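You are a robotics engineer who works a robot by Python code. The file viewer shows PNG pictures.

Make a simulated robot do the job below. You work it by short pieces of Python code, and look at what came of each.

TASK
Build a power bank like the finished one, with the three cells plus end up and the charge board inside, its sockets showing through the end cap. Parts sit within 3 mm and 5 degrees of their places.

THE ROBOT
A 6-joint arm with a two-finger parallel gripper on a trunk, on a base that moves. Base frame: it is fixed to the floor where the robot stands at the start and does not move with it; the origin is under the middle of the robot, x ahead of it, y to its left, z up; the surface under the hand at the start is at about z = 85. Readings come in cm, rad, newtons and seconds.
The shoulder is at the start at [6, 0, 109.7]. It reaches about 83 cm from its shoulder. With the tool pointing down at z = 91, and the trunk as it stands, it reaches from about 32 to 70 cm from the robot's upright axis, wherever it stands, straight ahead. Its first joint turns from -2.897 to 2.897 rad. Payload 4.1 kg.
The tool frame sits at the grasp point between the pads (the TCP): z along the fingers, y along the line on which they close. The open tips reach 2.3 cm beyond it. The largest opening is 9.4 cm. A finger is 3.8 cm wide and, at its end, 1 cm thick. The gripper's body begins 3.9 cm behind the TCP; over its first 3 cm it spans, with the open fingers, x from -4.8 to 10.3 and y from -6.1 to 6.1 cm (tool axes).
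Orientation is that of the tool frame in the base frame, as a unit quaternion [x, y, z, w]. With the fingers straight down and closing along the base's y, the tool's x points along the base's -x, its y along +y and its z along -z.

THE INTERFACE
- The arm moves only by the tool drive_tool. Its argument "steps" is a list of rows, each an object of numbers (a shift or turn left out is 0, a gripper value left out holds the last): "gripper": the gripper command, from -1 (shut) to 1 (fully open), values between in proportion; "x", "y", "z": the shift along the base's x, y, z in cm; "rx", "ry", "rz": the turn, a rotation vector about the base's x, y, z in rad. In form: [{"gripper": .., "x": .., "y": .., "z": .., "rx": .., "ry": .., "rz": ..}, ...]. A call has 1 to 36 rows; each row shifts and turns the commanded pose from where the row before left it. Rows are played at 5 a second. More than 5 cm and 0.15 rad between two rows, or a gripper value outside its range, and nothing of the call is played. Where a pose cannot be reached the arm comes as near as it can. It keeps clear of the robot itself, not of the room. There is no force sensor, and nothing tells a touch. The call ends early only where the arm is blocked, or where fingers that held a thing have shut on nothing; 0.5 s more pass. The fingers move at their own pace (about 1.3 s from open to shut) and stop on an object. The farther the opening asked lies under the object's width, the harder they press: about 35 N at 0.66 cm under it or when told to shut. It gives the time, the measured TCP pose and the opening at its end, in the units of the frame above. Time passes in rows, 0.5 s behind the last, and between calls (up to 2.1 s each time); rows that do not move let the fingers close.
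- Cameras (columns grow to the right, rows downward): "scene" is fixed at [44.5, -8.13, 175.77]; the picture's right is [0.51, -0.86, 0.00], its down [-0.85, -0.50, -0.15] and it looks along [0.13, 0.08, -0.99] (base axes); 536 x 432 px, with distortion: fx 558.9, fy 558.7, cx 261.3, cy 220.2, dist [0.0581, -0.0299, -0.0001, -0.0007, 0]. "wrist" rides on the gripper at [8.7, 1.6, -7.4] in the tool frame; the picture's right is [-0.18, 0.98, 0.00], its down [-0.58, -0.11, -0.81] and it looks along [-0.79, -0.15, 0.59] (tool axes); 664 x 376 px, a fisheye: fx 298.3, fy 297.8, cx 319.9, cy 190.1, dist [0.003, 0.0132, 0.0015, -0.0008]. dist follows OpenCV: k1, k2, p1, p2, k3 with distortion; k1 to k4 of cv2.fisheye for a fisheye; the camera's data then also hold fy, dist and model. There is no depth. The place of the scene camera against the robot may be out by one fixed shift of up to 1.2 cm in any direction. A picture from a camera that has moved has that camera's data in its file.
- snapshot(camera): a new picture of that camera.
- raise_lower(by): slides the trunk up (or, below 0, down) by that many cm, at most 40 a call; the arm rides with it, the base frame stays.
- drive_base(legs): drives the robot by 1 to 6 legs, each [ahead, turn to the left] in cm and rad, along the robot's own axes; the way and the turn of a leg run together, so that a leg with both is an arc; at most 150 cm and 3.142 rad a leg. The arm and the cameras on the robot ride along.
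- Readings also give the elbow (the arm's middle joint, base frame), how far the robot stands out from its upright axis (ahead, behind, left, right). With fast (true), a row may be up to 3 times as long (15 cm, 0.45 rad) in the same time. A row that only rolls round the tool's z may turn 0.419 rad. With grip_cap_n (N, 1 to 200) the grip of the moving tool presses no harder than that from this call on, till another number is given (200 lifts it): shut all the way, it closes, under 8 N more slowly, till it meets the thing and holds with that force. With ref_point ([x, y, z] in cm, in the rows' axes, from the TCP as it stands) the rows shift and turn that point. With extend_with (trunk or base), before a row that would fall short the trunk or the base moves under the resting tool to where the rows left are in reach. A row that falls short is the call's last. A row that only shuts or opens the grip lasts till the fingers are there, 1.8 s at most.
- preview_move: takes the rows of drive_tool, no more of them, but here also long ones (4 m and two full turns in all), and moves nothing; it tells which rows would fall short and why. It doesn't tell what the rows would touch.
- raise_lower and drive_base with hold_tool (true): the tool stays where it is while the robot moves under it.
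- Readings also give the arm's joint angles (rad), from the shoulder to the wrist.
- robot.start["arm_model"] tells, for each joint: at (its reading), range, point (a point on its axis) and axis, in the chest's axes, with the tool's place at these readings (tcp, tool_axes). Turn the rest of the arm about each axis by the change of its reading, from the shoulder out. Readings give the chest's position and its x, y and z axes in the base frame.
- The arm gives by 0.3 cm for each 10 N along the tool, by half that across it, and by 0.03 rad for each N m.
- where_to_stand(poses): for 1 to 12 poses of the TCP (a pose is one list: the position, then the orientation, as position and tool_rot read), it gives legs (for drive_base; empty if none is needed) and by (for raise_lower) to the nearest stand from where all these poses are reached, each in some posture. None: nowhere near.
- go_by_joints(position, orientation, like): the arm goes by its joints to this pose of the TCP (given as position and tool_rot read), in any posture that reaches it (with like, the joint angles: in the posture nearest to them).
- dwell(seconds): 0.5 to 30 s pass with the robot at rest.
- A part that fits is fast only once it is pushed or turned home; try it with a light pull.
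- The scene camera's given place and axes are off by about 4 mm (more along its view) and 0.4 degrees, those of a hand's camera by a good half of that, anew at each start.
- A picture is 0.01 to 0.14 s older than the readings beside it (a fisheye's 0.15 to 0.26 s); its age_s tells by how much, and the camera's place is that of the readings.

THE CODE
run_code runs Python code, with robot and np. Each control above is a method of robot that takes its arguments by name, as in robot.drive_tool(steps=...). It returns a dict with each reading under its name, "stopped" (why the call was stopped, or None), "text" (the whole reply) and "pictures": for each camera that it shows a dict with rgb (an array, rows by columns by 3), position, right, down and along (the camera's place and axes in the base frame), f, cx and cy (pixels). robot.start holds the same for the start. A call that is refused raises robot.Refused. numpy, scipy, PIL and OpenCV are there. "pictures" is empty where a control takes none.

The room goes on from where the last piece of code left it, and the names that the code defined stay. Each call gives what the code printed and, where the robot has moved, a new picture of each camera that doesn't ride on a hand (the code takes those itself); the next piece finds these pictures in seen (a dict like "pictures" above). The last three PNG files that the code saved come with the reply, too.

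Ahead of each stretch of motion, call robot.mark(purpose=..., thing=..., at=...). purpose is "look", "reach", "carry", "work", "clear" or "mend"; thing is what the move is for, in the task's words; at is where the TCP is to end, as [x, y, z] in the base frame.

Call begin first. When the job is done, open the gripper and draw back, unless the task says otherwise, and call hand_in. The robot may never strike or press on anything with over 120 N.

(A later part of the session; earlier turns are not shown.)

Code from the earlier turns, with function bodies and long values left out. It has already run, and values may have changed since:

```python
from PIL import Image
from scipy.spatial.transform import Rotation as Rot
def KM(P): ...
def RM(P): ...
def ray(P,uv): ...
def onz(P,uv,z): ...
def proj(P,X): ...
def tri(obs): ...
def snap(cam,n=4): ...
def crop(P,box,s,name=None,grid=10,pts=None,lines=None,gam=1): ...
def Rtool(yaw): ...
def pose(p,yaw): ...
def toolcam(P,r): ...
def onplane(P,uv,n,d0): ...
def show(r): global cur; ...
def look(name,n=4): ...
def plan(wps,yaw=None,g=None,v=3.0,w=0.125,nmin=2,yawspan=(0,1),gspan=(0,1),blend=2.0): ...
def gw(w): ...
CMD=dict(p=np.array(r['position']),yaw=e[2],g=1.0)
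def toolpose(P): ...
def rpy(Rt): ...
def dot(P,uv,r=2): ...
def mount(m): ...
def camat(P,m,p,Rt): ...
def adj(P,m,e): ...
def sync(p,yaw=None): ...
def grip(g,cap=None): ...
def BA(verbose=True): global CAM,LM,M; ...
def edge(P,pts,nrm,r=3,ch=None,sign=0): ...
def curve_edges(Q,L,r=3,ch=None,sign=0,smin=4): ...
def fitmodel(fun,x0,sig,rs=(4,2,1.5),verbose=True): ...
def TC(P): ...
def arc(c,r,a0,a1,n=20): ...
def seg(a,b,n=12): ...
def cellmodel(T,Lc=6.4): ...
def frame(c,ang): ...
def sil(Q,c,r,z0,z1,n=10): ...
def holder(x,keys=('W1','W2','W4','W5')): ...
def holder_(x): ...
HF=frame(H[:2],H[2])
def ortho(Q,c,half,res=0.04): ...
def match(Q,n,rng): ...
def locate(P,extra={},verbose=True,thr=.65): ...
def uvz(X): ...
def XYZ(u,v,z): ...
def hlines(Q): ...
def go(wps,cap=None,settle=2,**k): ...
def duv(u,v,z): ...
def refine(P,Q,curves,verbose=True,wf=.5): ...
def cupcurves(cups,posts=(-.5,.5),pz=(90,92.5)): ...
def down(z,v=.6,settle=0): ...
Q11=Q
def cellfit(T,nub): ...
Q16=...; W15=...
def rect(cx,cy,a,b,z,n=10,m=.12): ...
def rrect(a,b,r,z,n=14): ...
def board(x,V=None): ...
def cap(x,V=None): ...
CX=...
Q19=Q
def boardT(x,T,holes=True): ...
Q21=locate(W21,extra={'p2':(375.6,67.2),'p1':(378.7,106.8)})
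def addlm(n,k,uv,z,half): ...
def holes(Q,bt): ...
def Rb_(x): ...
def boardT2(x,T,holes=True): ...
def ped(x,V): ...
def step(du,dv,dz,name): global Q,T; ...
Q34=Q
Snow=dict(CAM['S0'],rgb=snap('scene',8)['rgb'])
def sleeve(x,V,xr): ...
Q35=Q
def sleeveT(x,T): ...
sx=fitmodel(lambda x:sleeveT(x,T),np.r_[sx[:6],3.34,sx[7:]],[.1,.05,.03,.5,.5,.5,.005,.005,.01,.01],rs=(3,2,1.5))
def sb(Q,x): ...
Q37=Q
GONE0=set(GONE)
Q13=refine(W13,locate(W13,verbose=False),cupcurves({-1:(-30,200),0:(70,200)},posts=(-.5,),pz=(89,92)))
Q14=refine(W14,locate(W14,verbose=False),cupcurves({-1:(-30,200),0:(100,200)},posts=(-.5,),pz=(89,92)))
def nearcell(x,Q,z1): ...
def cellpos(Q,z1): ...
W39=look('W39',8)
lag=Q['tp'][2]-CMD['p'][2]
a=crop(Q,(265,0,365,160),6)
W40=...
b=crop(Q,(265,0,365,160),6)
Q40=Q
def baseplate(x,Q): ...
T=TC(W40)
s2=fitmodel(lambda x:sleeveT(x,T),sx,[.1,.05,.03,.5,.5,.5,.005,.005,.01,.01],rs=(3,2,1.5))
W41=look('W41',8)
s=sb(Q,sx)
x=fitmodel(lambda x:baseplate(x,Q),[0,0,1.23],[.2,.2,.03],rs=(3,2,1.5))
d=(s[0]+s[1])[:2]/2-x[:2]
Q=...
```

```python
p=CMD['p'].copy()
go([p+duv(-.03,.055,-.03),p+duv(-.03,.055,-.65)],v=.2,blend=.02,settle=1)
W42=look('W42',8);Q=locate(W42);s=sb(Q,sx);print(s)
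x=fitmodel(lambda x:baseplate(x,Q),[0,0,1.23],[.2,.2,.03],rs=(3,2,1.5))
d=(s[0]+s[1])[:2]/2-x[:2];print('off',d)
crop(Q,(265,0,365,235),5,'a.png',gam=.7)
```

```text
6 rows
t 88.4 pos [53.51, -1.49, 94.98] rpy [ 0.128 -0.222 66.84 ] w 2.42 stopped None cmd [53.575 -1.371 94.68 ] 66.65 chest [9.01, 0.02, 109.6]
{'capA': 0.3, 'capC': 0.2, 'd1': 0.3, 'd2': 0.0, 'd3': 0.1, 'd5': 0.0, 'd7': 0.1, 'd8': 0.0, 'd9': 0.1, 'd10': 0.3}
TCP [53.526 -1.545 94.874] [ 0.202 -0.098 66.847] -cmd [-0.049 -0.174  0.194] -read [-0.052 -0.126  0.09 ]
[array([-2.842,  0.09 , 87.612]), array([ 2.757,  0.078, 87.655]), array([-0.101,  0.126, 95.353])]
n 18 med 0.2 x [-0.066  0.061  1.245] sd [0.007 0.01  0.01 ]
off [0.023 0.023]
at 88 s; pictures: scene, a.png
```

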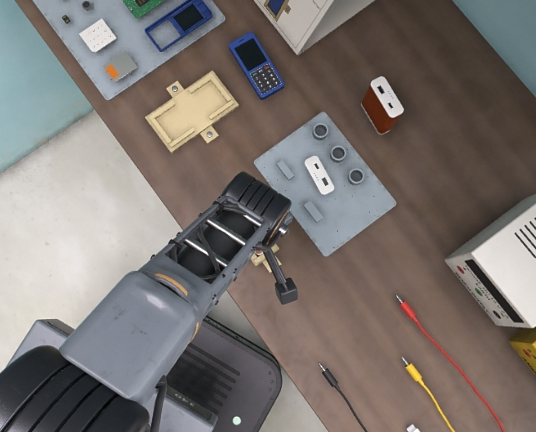

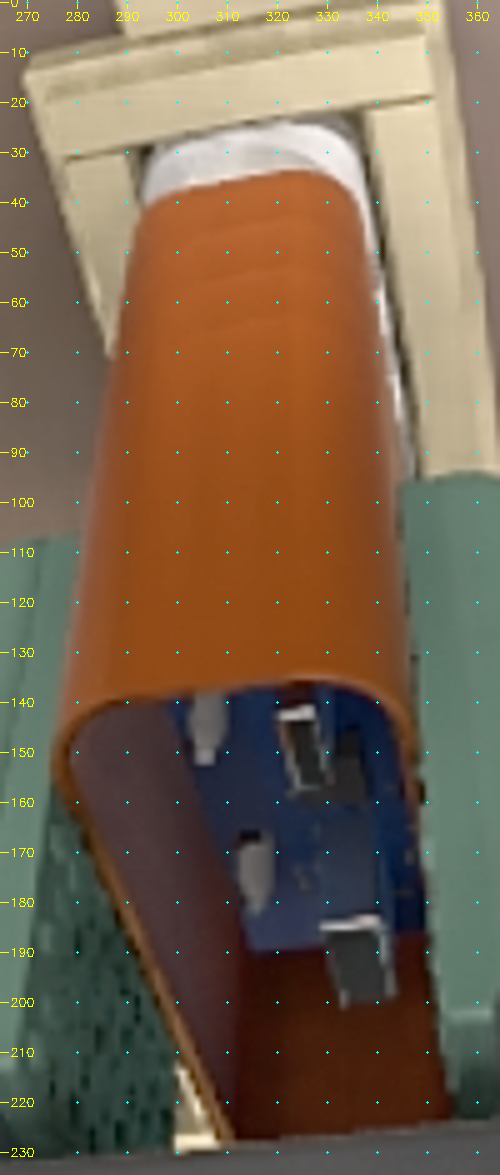

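```python
t=CMD['p']+duv(.02,-.025,0)
go([(t[0],t[1],92.85)],v=.45,settle=1)
W43=look('W43',8);Q=locate(W43);s=sb(Q,sx);print(s);Q43=Q
T=TC(W43);s2=fitmodel(lambda x:sleeveT(x,T)[5:],sx,[.02,.05,.3,.1,.1,.5,.005,.005,.01,.01],rs=(3,2,1.5))
crop(Q,(265,0,365,235),5,'a.png',gam=.7)
```

```text
7 rows
t 89.9 pos [53.49, -1.4, 93.68] rpy [-0.222 -0.128 66.745] w 2.42 stopped None cmd [53.56  -1.343 92.85 ] 66.65 chest [8.86, 0.0, 109.62]
{'capA': 0.3, 'capC': 0.1, 'd1': 0.2, 'd2': 0.0, 'd3': 0.0, 'd5': 0.5, 'd7': 0.2, 'd8': 0.3, 'd9': 0.1, 'd10': 0.3}
TCP [53.507 -1.452 93.591] [-0.04   0.082 66.731] -cmd [-0.053 -0.11   0.741] -read [-0.181 -0.014  0.046]
[array([-2.788,  0.063, 86.335]), array([ 2.812,  0.062, 86.359]), array([-0.022,  0.071, 94.067])]
n 34 med 0.21 x [-0.831 -0.006 -0.472 -0.131 -0.303  0.148  3.34   1.228  0.694  0.119] sd [0.02  0.008 0.022 0.102 0.107 0.138 0.005 0.005 0.01  0.006]
at 90 s; pictures: scene, a.png
```

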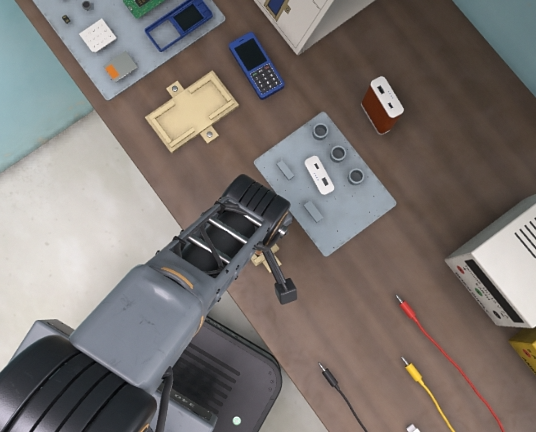

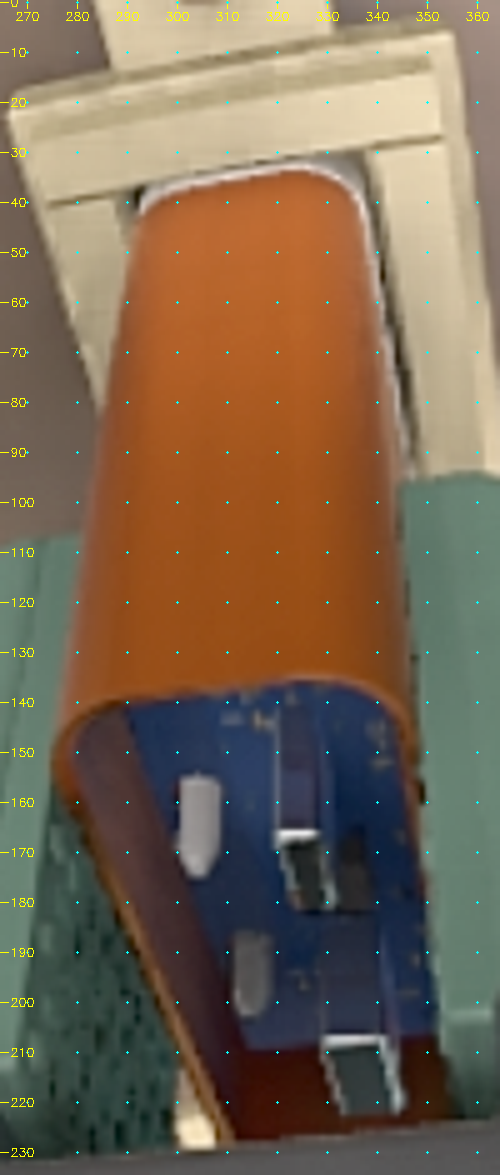

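```python
down(92.25,v=.35,settle=1)
W44=look('W44',8);Q=locate(W44);print(sb(Q,sx))
down(93.7,v=.7,settle=2)
W45=look('W45',8);Q=locate(W45);print(sb(Q,sx))
Image.fromarray(np.hstack([crop(P,(265,0,365,235),5,gam=.7) for P in(W43,W44,W45)])).save('a.png')
```

```text
3 rows
t 90.7 pos [53.42, -1.53, 93.45] rpy [-0.03  -0.254 66.744] w 2.45 stopped None cmd [53.56  -1.343 92.25 ] 66.65 chest [8.92, -0.02, 109.66]
{'capA': 0.2, 'capC': 0.2, 'd1': 0.1, 'd2': 0.1, 'd3': 0.0, 'd5': 0.4, 'd7': 0.2, 'd8': 0.3, 'd9': 0.1, 'd10': 0.3}
TCP [53.524 -1.458 93.574] [-0.053  0.054 66.766] -cmd [-0.036 -0.115  1.324] -read [-0.12   0.016  0.194]
[array([-2.782,  0.084, 86.317]), array([ 2.818,  0.079, 86.344]), array([-0.021,  0.089, 94.051])]
5 rows
t 91.8 pos [53.52, -1.43, 93.82] rpy [ 0.096 -0.063 66.744] w 2.41 stopped None cmd [53.56  -1.343 93.7  ] 66.65 chest [8.92, -0.02, 109.58]
{'capA': 0.3, 'capC': 0.2, 'd1': 0.3, 'd2': 0.2, 'd3': 0.3, 'd5': 0.3, 'd7': 0.1, 'd8': 0.1, 'd9': 0.1, 'd10': 0.2}
TCP [53.48  -1.505 93.825] [ 0.051  0.041 66.87 ] -cmd [-0.079 -0.162  0.125] -read [-0.184 -0.023 -0.023]
[array([-2.842,  0.053, 86.568]), array([ 2.758,  0.038, 86.597]), array([-0.081,  0.067, 94.302])]
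at 92 s; pictures: scene, a.png
```

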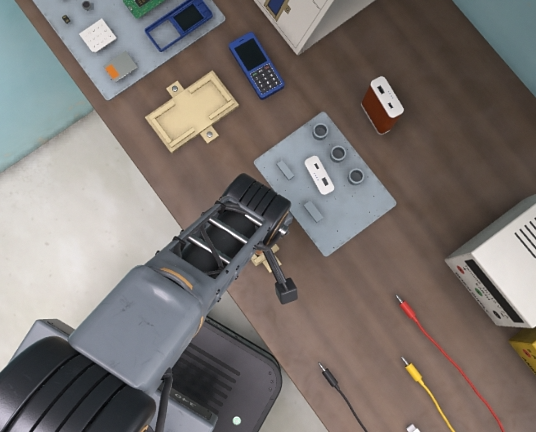

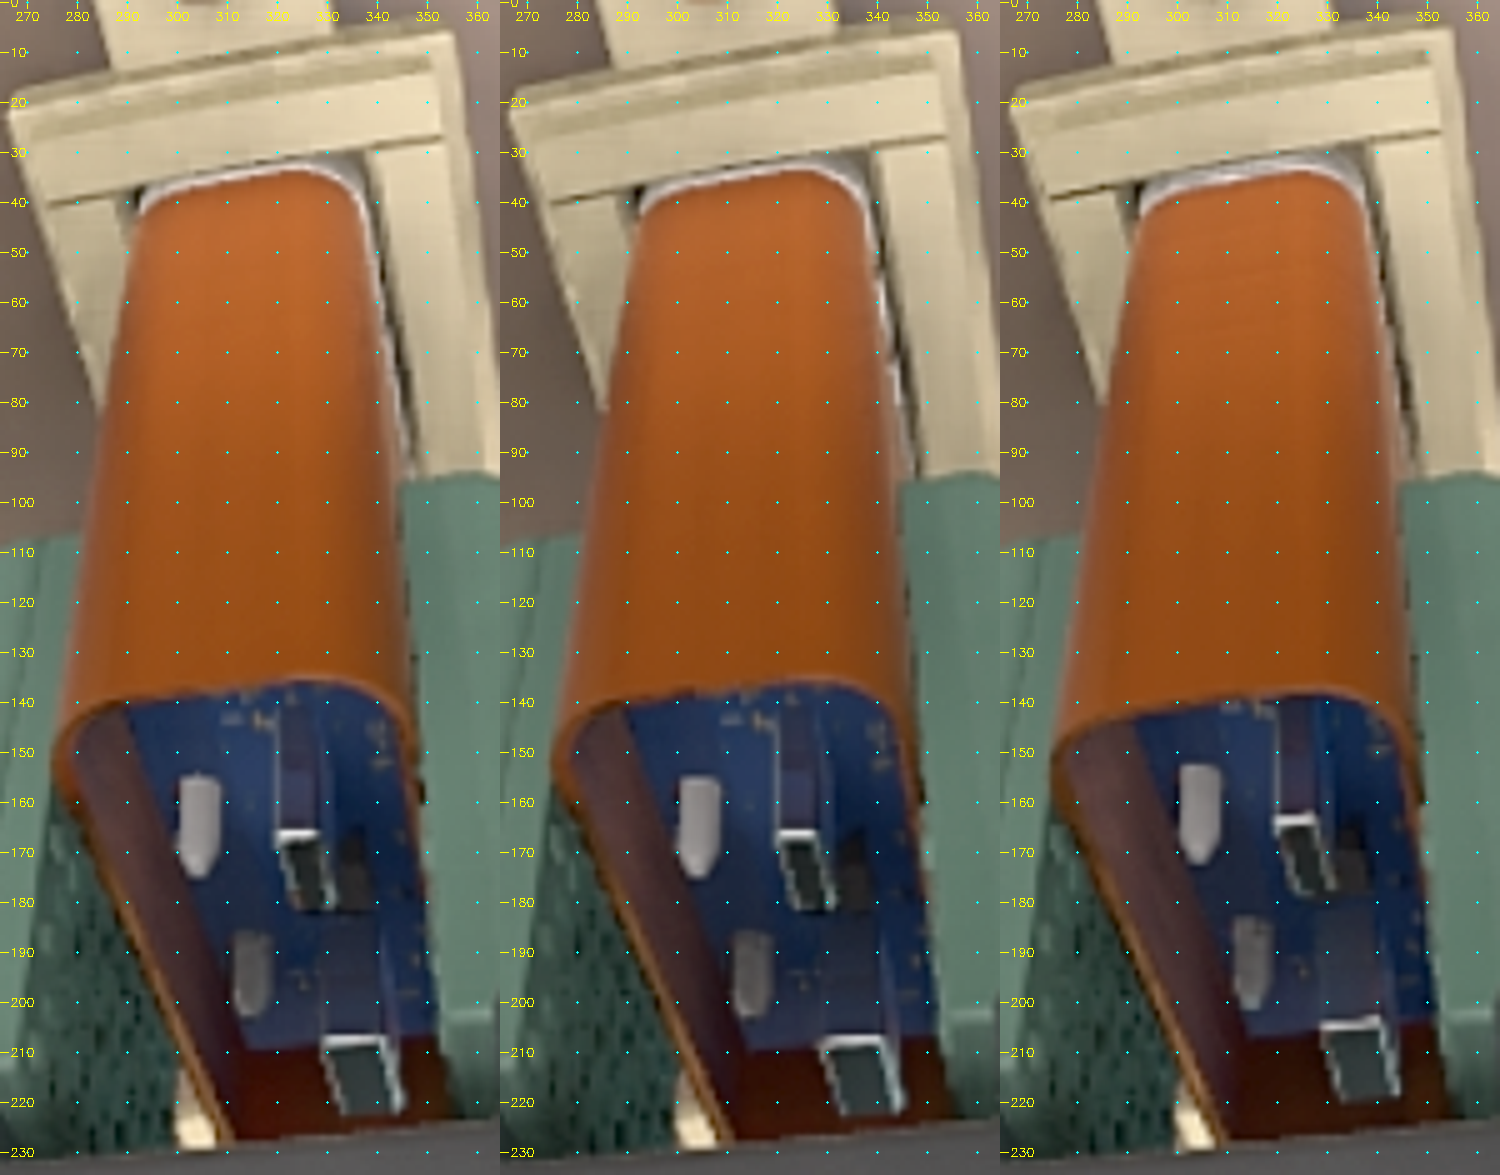

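```python
GONE={'c2','cup1','cup2','tabA','tabB','s1','n3'}
Q15=refine(W15,locate(W15,verbose=False),cupcurves({-1:(20,300)},posts=(-.5,),pz=(89,92)))
GONE=set(GONE0)
crop(Q19,(495,0,615,135),8,'a.png',lines=[HF(arc((i*2.1,0,86.33),1.08,180,330)) for i in(0,1)])
crop(Q15,(255,15,370,115),9,'b.png',lines=[HF(arc((-2.1,0,86.33),1.08,100,260))])
crop(Q11,(80,80,230,260),6,'c.png',gam=.7)
```

```text
refined n 51 med 0.22699419193369086 tcp uvz [-0.689  0.024 91.857] [ 0.174  0.339 66.796] cmd [-0.73   0.075 93.7  ]
at 92 s; pictures: a.png, b.png, c.png
```

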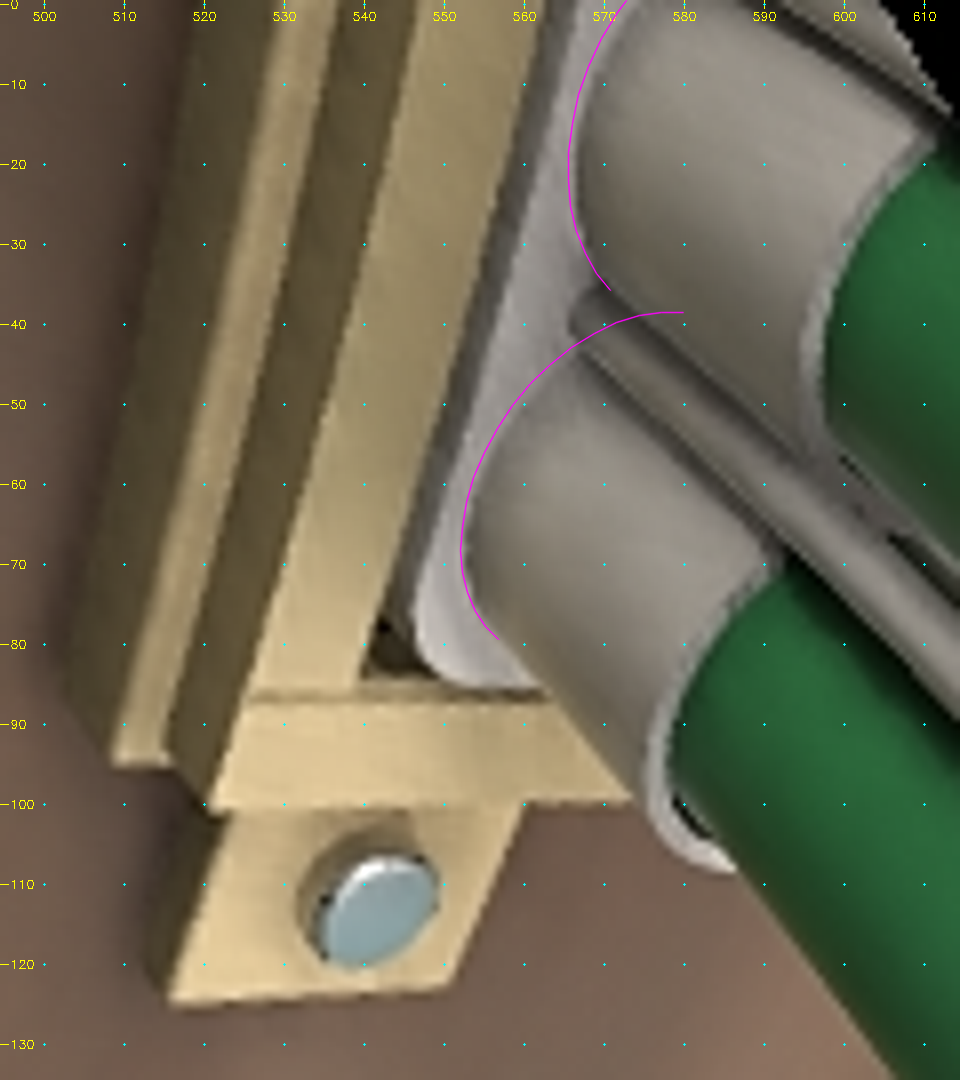

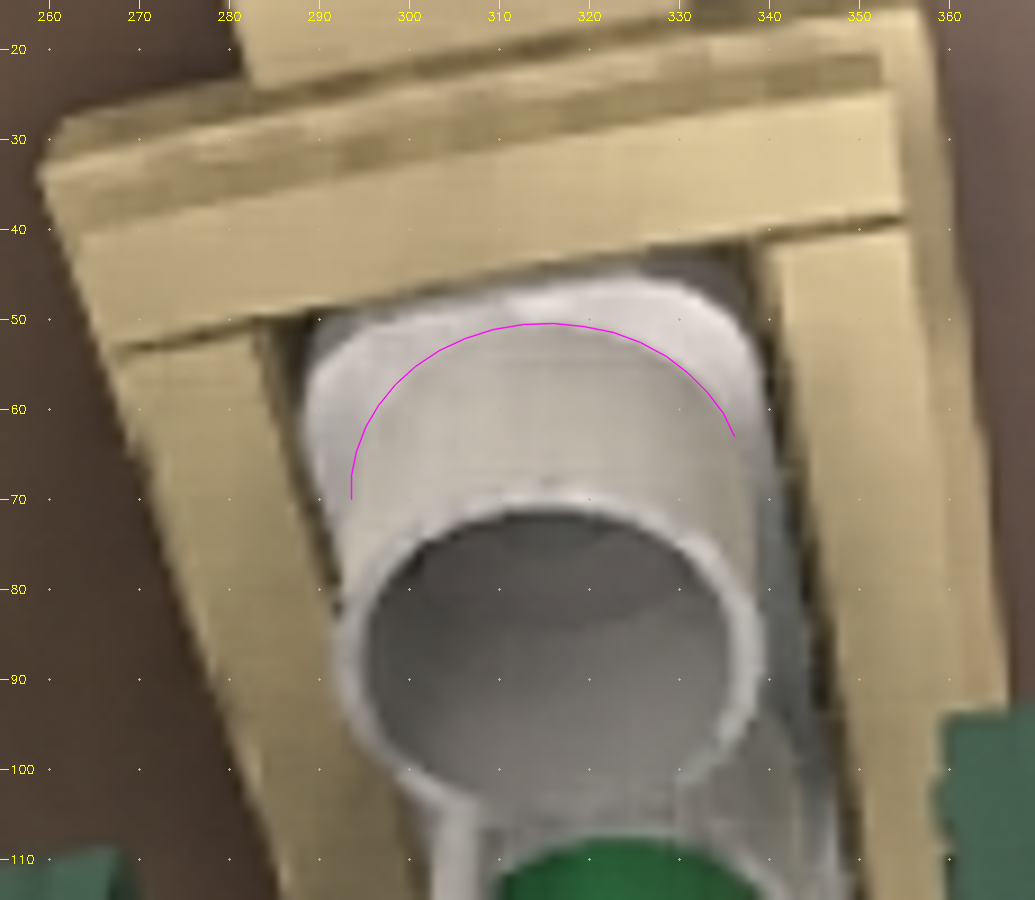

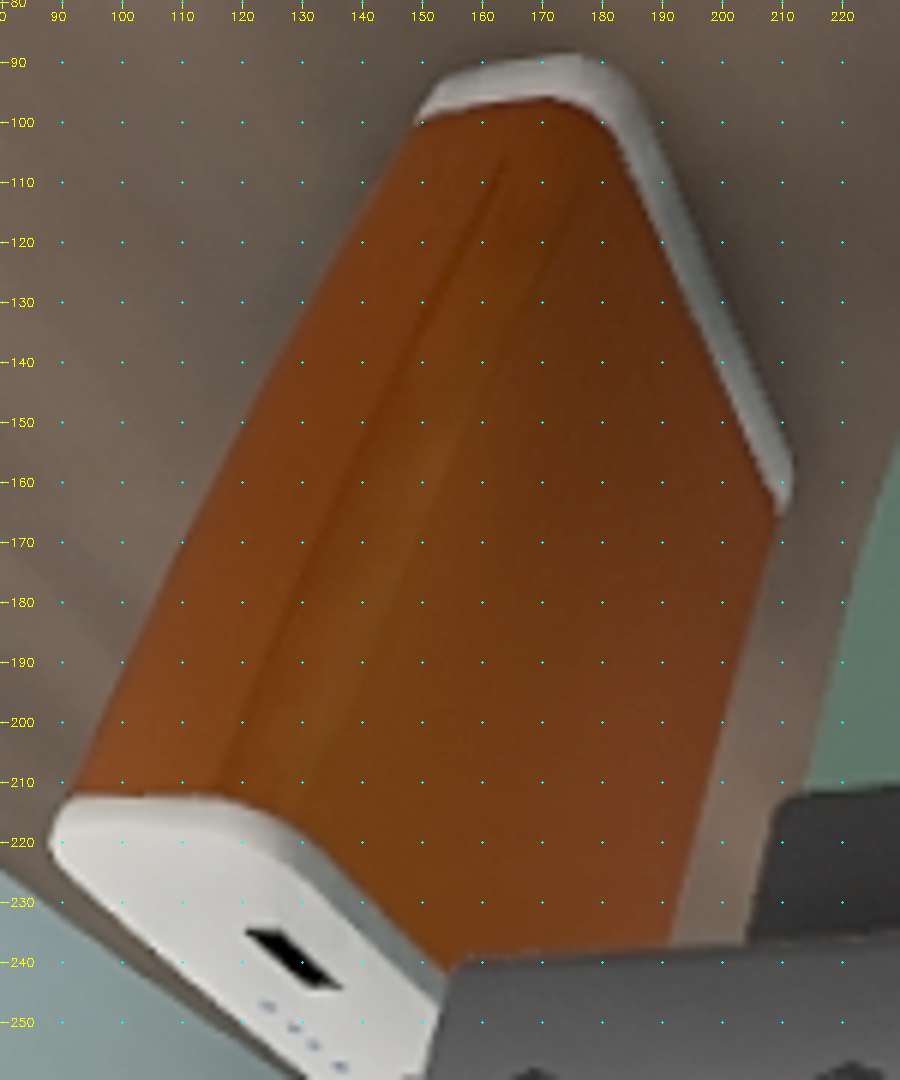

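```python
t=CMD['p']+duv(0,-.03,0)
go([(t[0],t[1],92.7)],v=.5,settle=1)
robot.mark(purpose='clear',thing='sleeve (case)',at=[t[0],t[1],98])
grip(gw(3.8))
W46=look('W46',8);Q=locate(W46);Q46=Q
crop(Q,(255,0,375,235),5,'a.png',gam=.7)
a=crop(Q35,(385,95,490,160),9,gam=.8);b=crop(Q19,(150,0,255,65),9,gam=.8)
Image.fromarray(np.vstack([a,b])).save('b.png')
def fin(x,V,xr):
    F=frame(x[:2],x[2]);out=[]
    for Q in V:
        o=Rot.from_euler('z',-xr[2],degrees=True).apply(Q['position']-np.array([xr[0],xr[1],0]))
        for L in rrect(3.33,1.235,.7,0):
            tt=np.gradient(L,axis=0);n=np.c_[tt[:,1],-tt[:,0]];v=((o-L)[:,:2]*n).sum(1)>0
            Z=lambda z:F(L+np.array([0,0,z]))
            if v.all(): out+=[(Q,Z(x[3])),(Q,Z(x[4]),(1,0,-1)),(Q,Z(x[5]),(0,0,1))]
            elif not v.any(): out.append((Q,Z(x[6])))
    return out
f0=[81.7,-8.4,57,84.92,85.5,93.25,93.55];VF=[Q11,Q16,Q19,Q21,Q37,Q46,Snow]
FX=fitmodel(lambda x:fin(x,VF,f0),f0,[.3,.3,2,.1,.2,.2,.2],rs=(5,3,2,1.5))
crop(Q16,(15,25,205,260),5,'c.png',lines=[c[1] for c in fin(FX,[Q16],f0)],gam=.7)
```

```text
4 rows
t 92.7 pos [53.44, -1.65, 93.53] rpy [-0.093 -0.35  66.745] w 2.41 stopped None cmd [53.532 -1.331 92.7  ] 66.65 chest [8.95, 0.01, 109.8]
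t 94.0 pos [53.44, -1.57, 92.83] rpy [ 0.189  0.287 66.586] w 3.81 stopped None cmd [53.532 -1.331 92.7  ] 66.65 chest [8.96, 0.01, 109.58]
{'capA': 0.2, 'capC': 0.2, 'd1': 0.2, 'd2': 0.2, 'd5': 0.2, 'd7': 0.1, 'd8': 0.2, 'd9': 0.1, 'd10': 0.0}
TCP [53.424 -1.508 92.788] [ 0.313  0.248 66.821] -cmd [-0.108 -0.177  0.088] -read [-0.085 -0.12   0.109]
n 626 med 0.26 x [82.057 -8.44  58.671 84.809 85.498 93.332 93.611] sd [0.008 0.004 0.103 0.008 0.008 0.005 0.005]
at 94 s; pictures: scene, a.png, b.png, c.png
```

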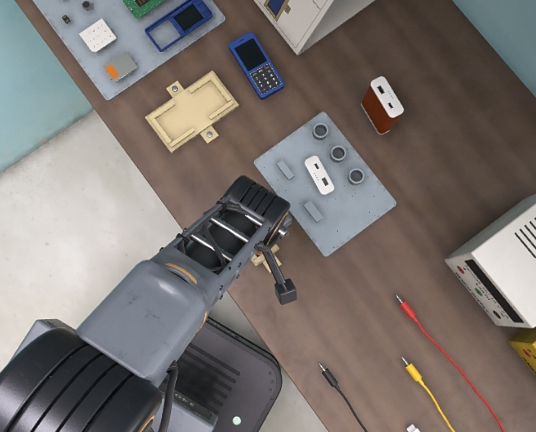

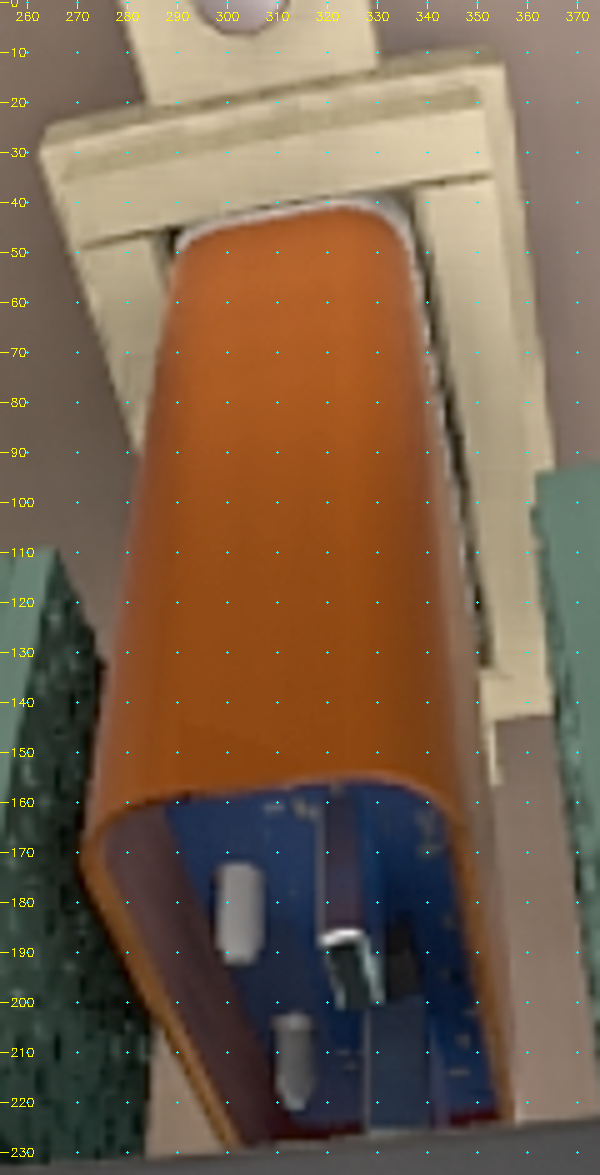

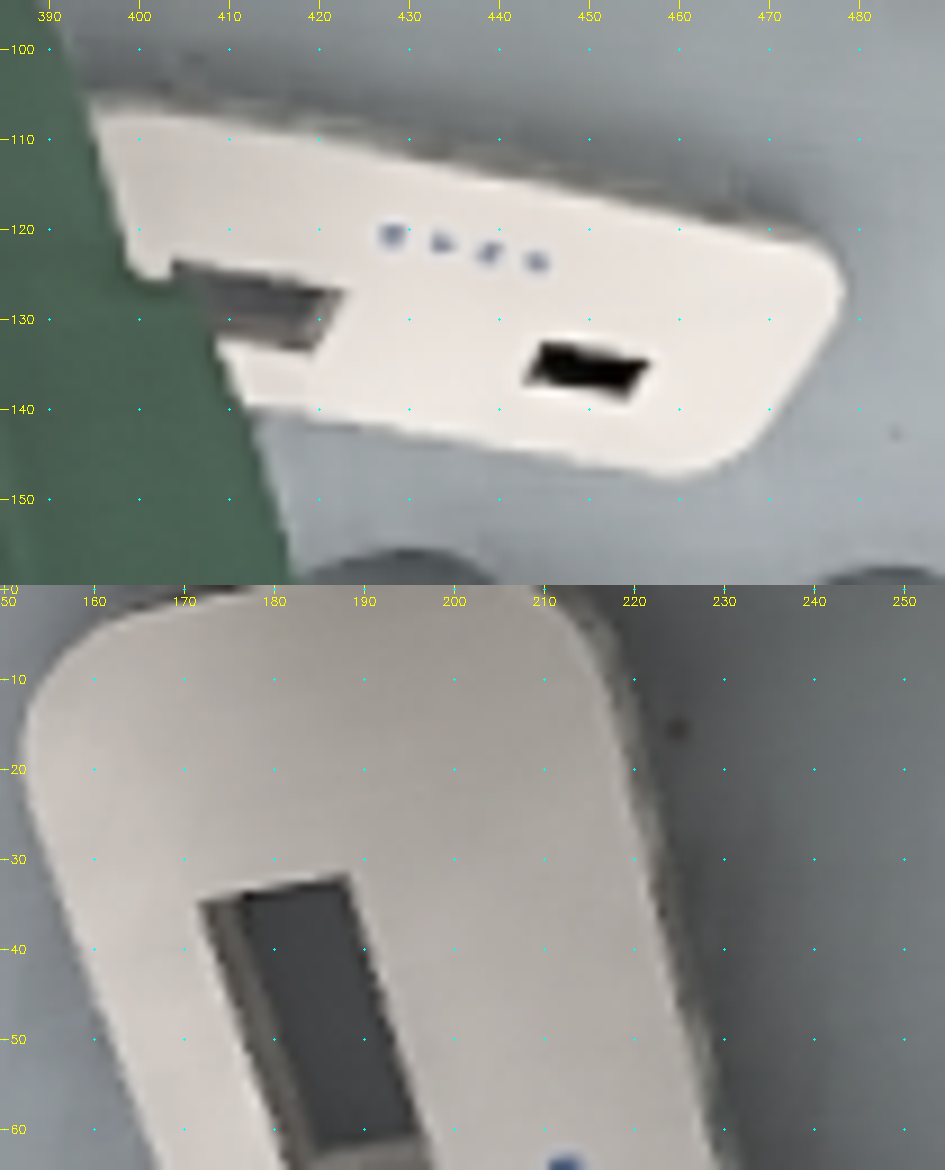

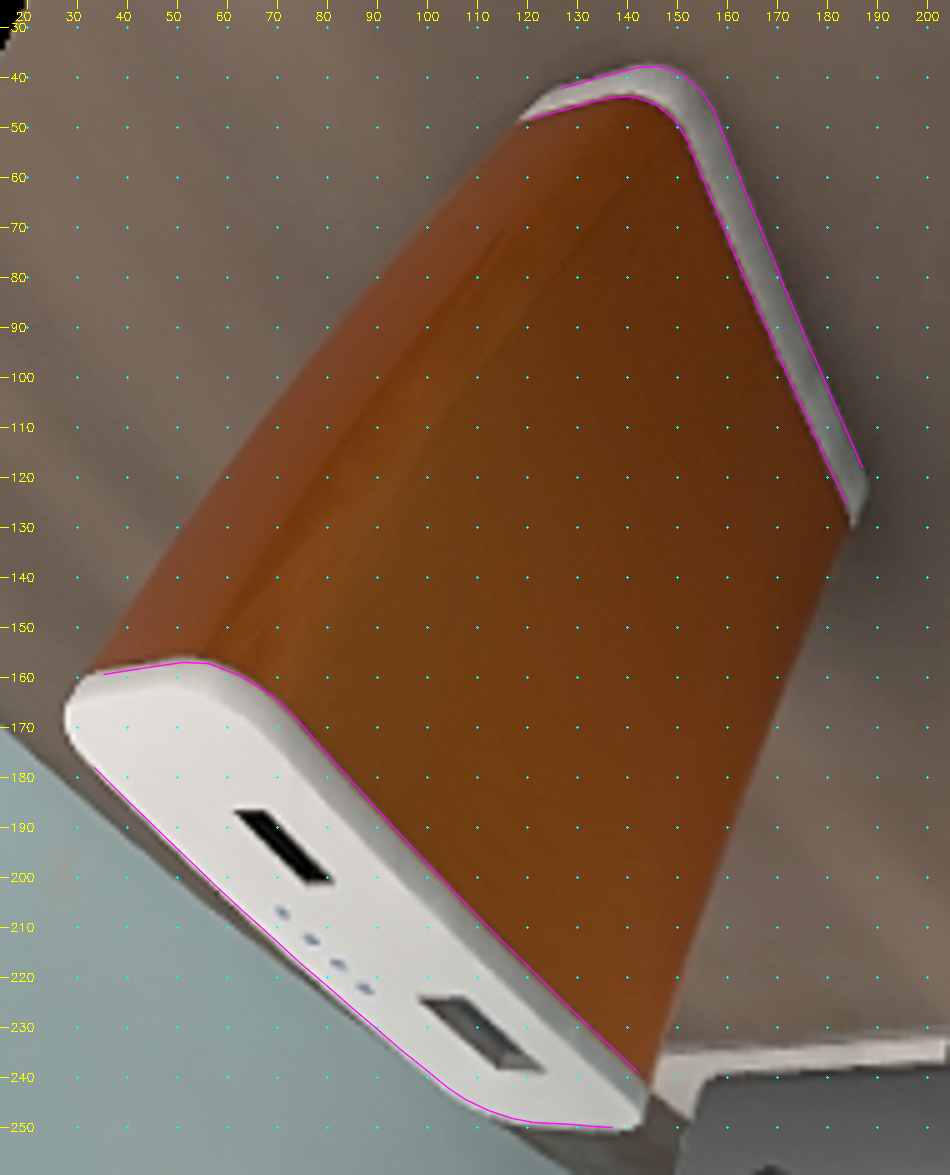

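```python
c=np.array([CX[0]+.03,CX[1]+.1,0])
robot.mark(purpose='reach',thing='end cap',at=[c[0],c[1],87.85])
p=CMD['p']
go([(p[0],p[1],99),(c[0],c[1],96),(c[0],c[1],87.85)],yaw=CX[2],yawspan=(.2,.7),g=gw(3.5),gspan=(.3,.5),blend=2.0,v=2.6)
W47=look('W47',8);GONE-={'tabA','tabB','s1'};Q=locate(W47);Q47=Q
print('cap in tool',Q['tR'].T@(np.array([CX[0],CX[1],CX[3]])-Q['tp']))
def capT(x,T,full=False):
    F=lambda L:L@Rb_(x).T+x[:3];a,b,r=CX[4:7];B=rrect(a,b,r,0)
    Ls=[B[0],B[1],B[2],B[5],seg(B[6][0],B[6][-1],8),B[7],seg((-a+r,b,0),(-2.1,b,0),4)]+([B[3],B[4]] if full else [])
    out=[(T,F(L),(1,1,1),1) for L in Ls]
    return out+[(T,F(L),(1,1,1),-1) for L in rect(CX[8],CX[9],CX[10],CX[11],0,8,.08)+rect(CX[12],CX[9],CX[13],CX[14],0,8,.08)]
T=TC(W47);ct=fitmodel(lambda x:capT(x,T,True),[0,0,2.0,0,0,0],[.2,.2,.2,1,1,2],rs=(4,2,1.5))
crop(Q,(0,0,664,376),2,'a.png',grid=0)
crop(T,(255,50,390,200),7,'b.png',lines=[c[1] for c in capT(ct,T,True)])
crop(Q,(520,40,664,200),7,'c.png',gam=.8)
```

```text
17 rows
t 97.4 pos [68.17, -5.38, 88.12] rpy [ 0.01   0.256 57.642] w 3.49 stopped None cmd [68.124 -5.111 87.85 ] 57.58348094130823 chest [8.96, 0.01, 109.59]
{'s1': 0.6, 'tabA': 0.2, 'tabB': 0.4, 'capA': 0.1, 'capC': 0.1, 'd1': 0.3, 'd2': 0.1, 'd3': 0.2, 'd4': 0.0, 'd5': 0.2, 'd6': 0.3, 'd8': 1.4, 'd9': 0.1, 'd10': 0.3}
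TCP [68.07  -5.221 87.973] [ 0.011  0.304 57.663] -cmd [-0.054 -0.11   0.123] -read [ 0.029 -0.102  0.157]
cap in tool [-0.033 -0.015  2.073]
n 109 med 0.14 x [ 0.029 -0.005  2.022 -0.019 -0.249 -0.   ] sd [0.017 0.004 0.021 0.401 0.162 0.076]
at 97 s; pictures: scene, a.png, b.png, c.png
```

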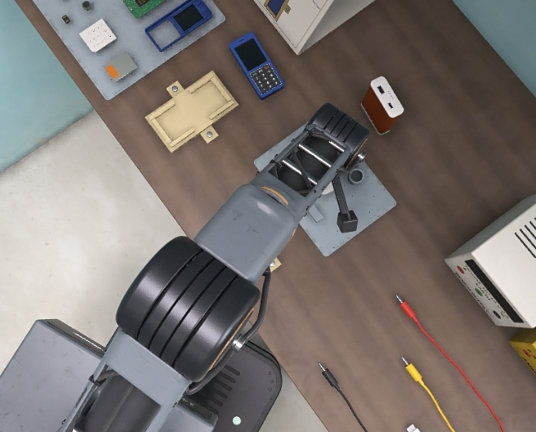

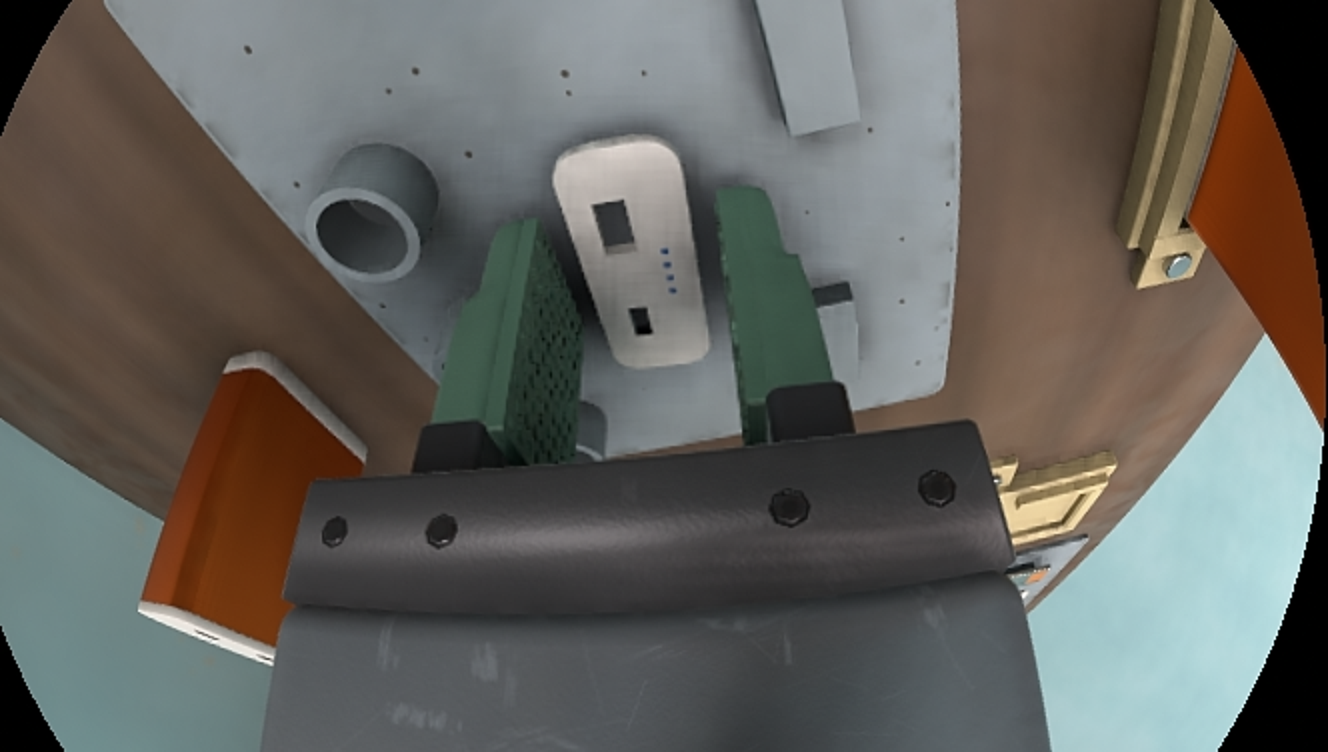

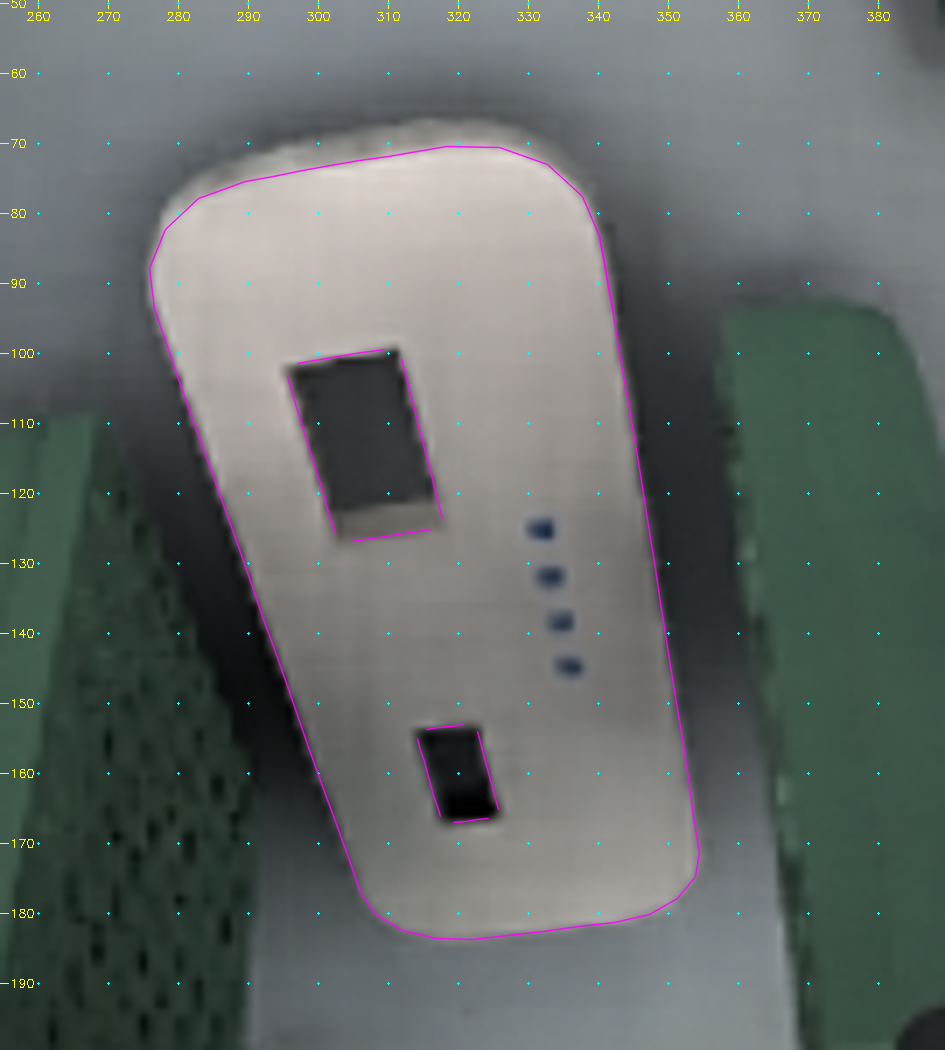

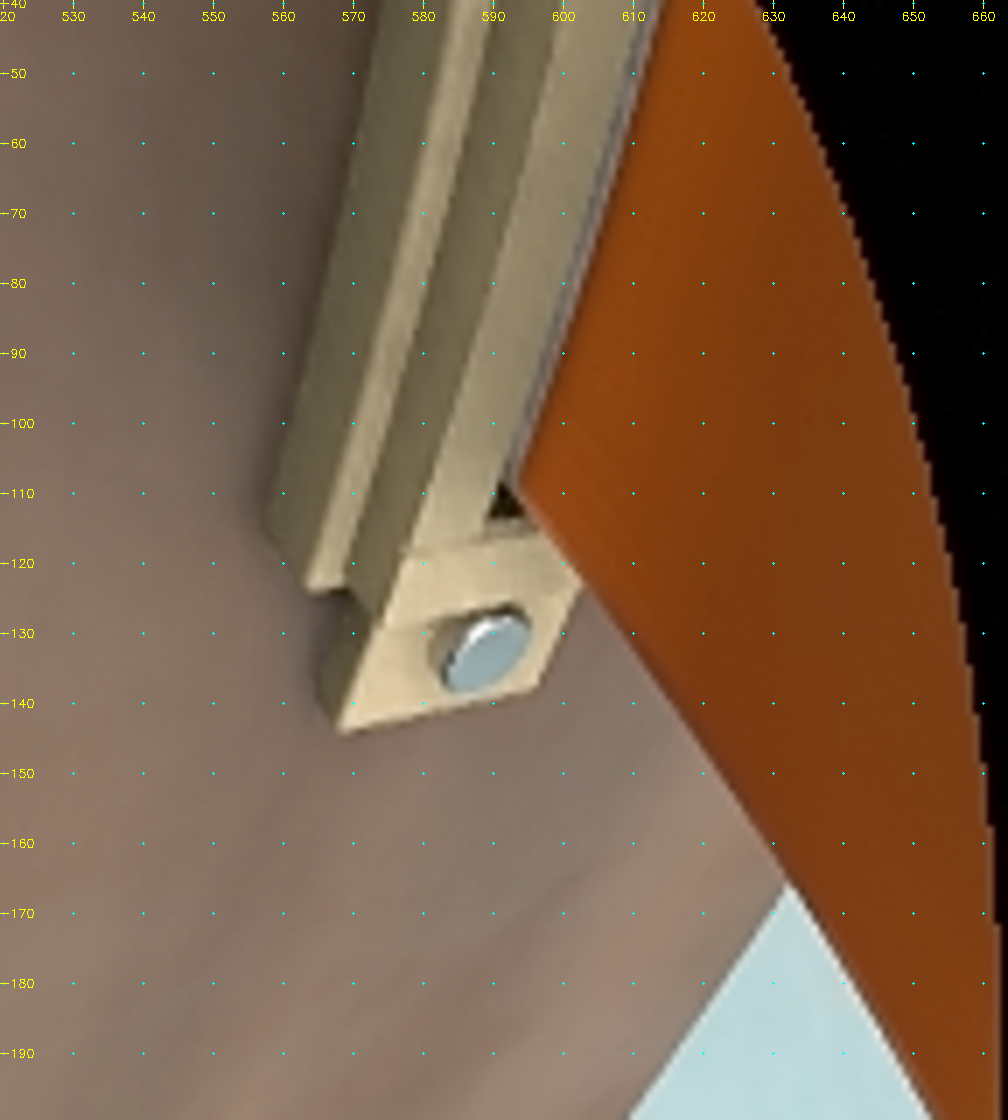

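```python
r=robot.drive_tool(steps=[dict(z=-.07,gripper=gw(3.0)),dict(gripper=-1.)]);CMD['p']=CMD['p']+np.array([0,0,-.07]);CMD['g']=-1;show(r)
W48=look('W48',8);T=TC(W48);ct=fitmodel(lambda x:capT(x,T),[0,0,1.95,0,0,0],[.2,.2,.2,2,1,2],rs=(4,2,1.5))
p=CMD['p'];t=XYZ(.08,0.02,97.3)
wp=[(p[0],p[1],93),XYZ(.5,7,98.3),(t[0],t[1],98.3),t];kw=dict(yaw=66.75-180,yawspan=(.08,.92),blend=2.2,v=2.4,w=.148)
rows=plan(wp,**kw)[0];pv=robot.preview_move(steps=rows)['text'];print(len(rows),pv)
if 'every row' in pv and 2.3<r['gripper_width']<2.55 and abs(ct[3])<3:
    robot.mark(purpose='carry',thing='end cap',at=[t[0],t[1],96.3])
    go(wp,**kw)
    W49=look('W49',10);Q=locate(W49);Q49=Q
    T=TC(W49);ct=fitmodel(lambda x:capT(x,T),ct,[.2,.2,.2,2,1,2],rs=(3,2,1.5))
    crop(Q,(0,0,664,376),2,'a.png',grid=0)
crop(T,(255,0,390,200),6,'b.png',lines=[c[1] for c in capT(ct,T)])
```

```text
t 98.4 pos [68.18, -5.38, 88.12] rpy [ 0.01   0.256 57.642] w 2.44 stopped None cmd [68.124 -5.111 87.78 ] 57.58348094130823 chest [8.95, 0.01, 109.59]
n 89 med 0.15 x [ 0.091  0.017  1.905 -0.856 -0.084 -0.615] sd [0.027 0.007 0.033 0.569 0.226 0.102]
32 every row is in reach
34 rows
t 105.3 pos [53.77, -0.73, 97.58] rpy [   0.032   -0.159 -112.842] w 2.43 stopped None cmd [53.829 -0.577 97.3  ] -113.25 chest [8.95, 0.02, 109.59]
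{'d1': 0.2, 'd2': 0.2, 'd7': 0.2, 'd8': 0.2}
TCP [53.794 -0.582 97.314] [   0.099   -0.243 -112.966] -cmd [-0.035 -0.005  0.014] -read [ 0.211  0.055 -0.025]
n 89 med 0.13 x [ 0.093  0.014  1.9   -0.392 -0.017 -0.486] sd [0.027 0.007 0.034 0.567 0.23  0.091]
at 105 s; pictures: scene, a.png, b.png
```

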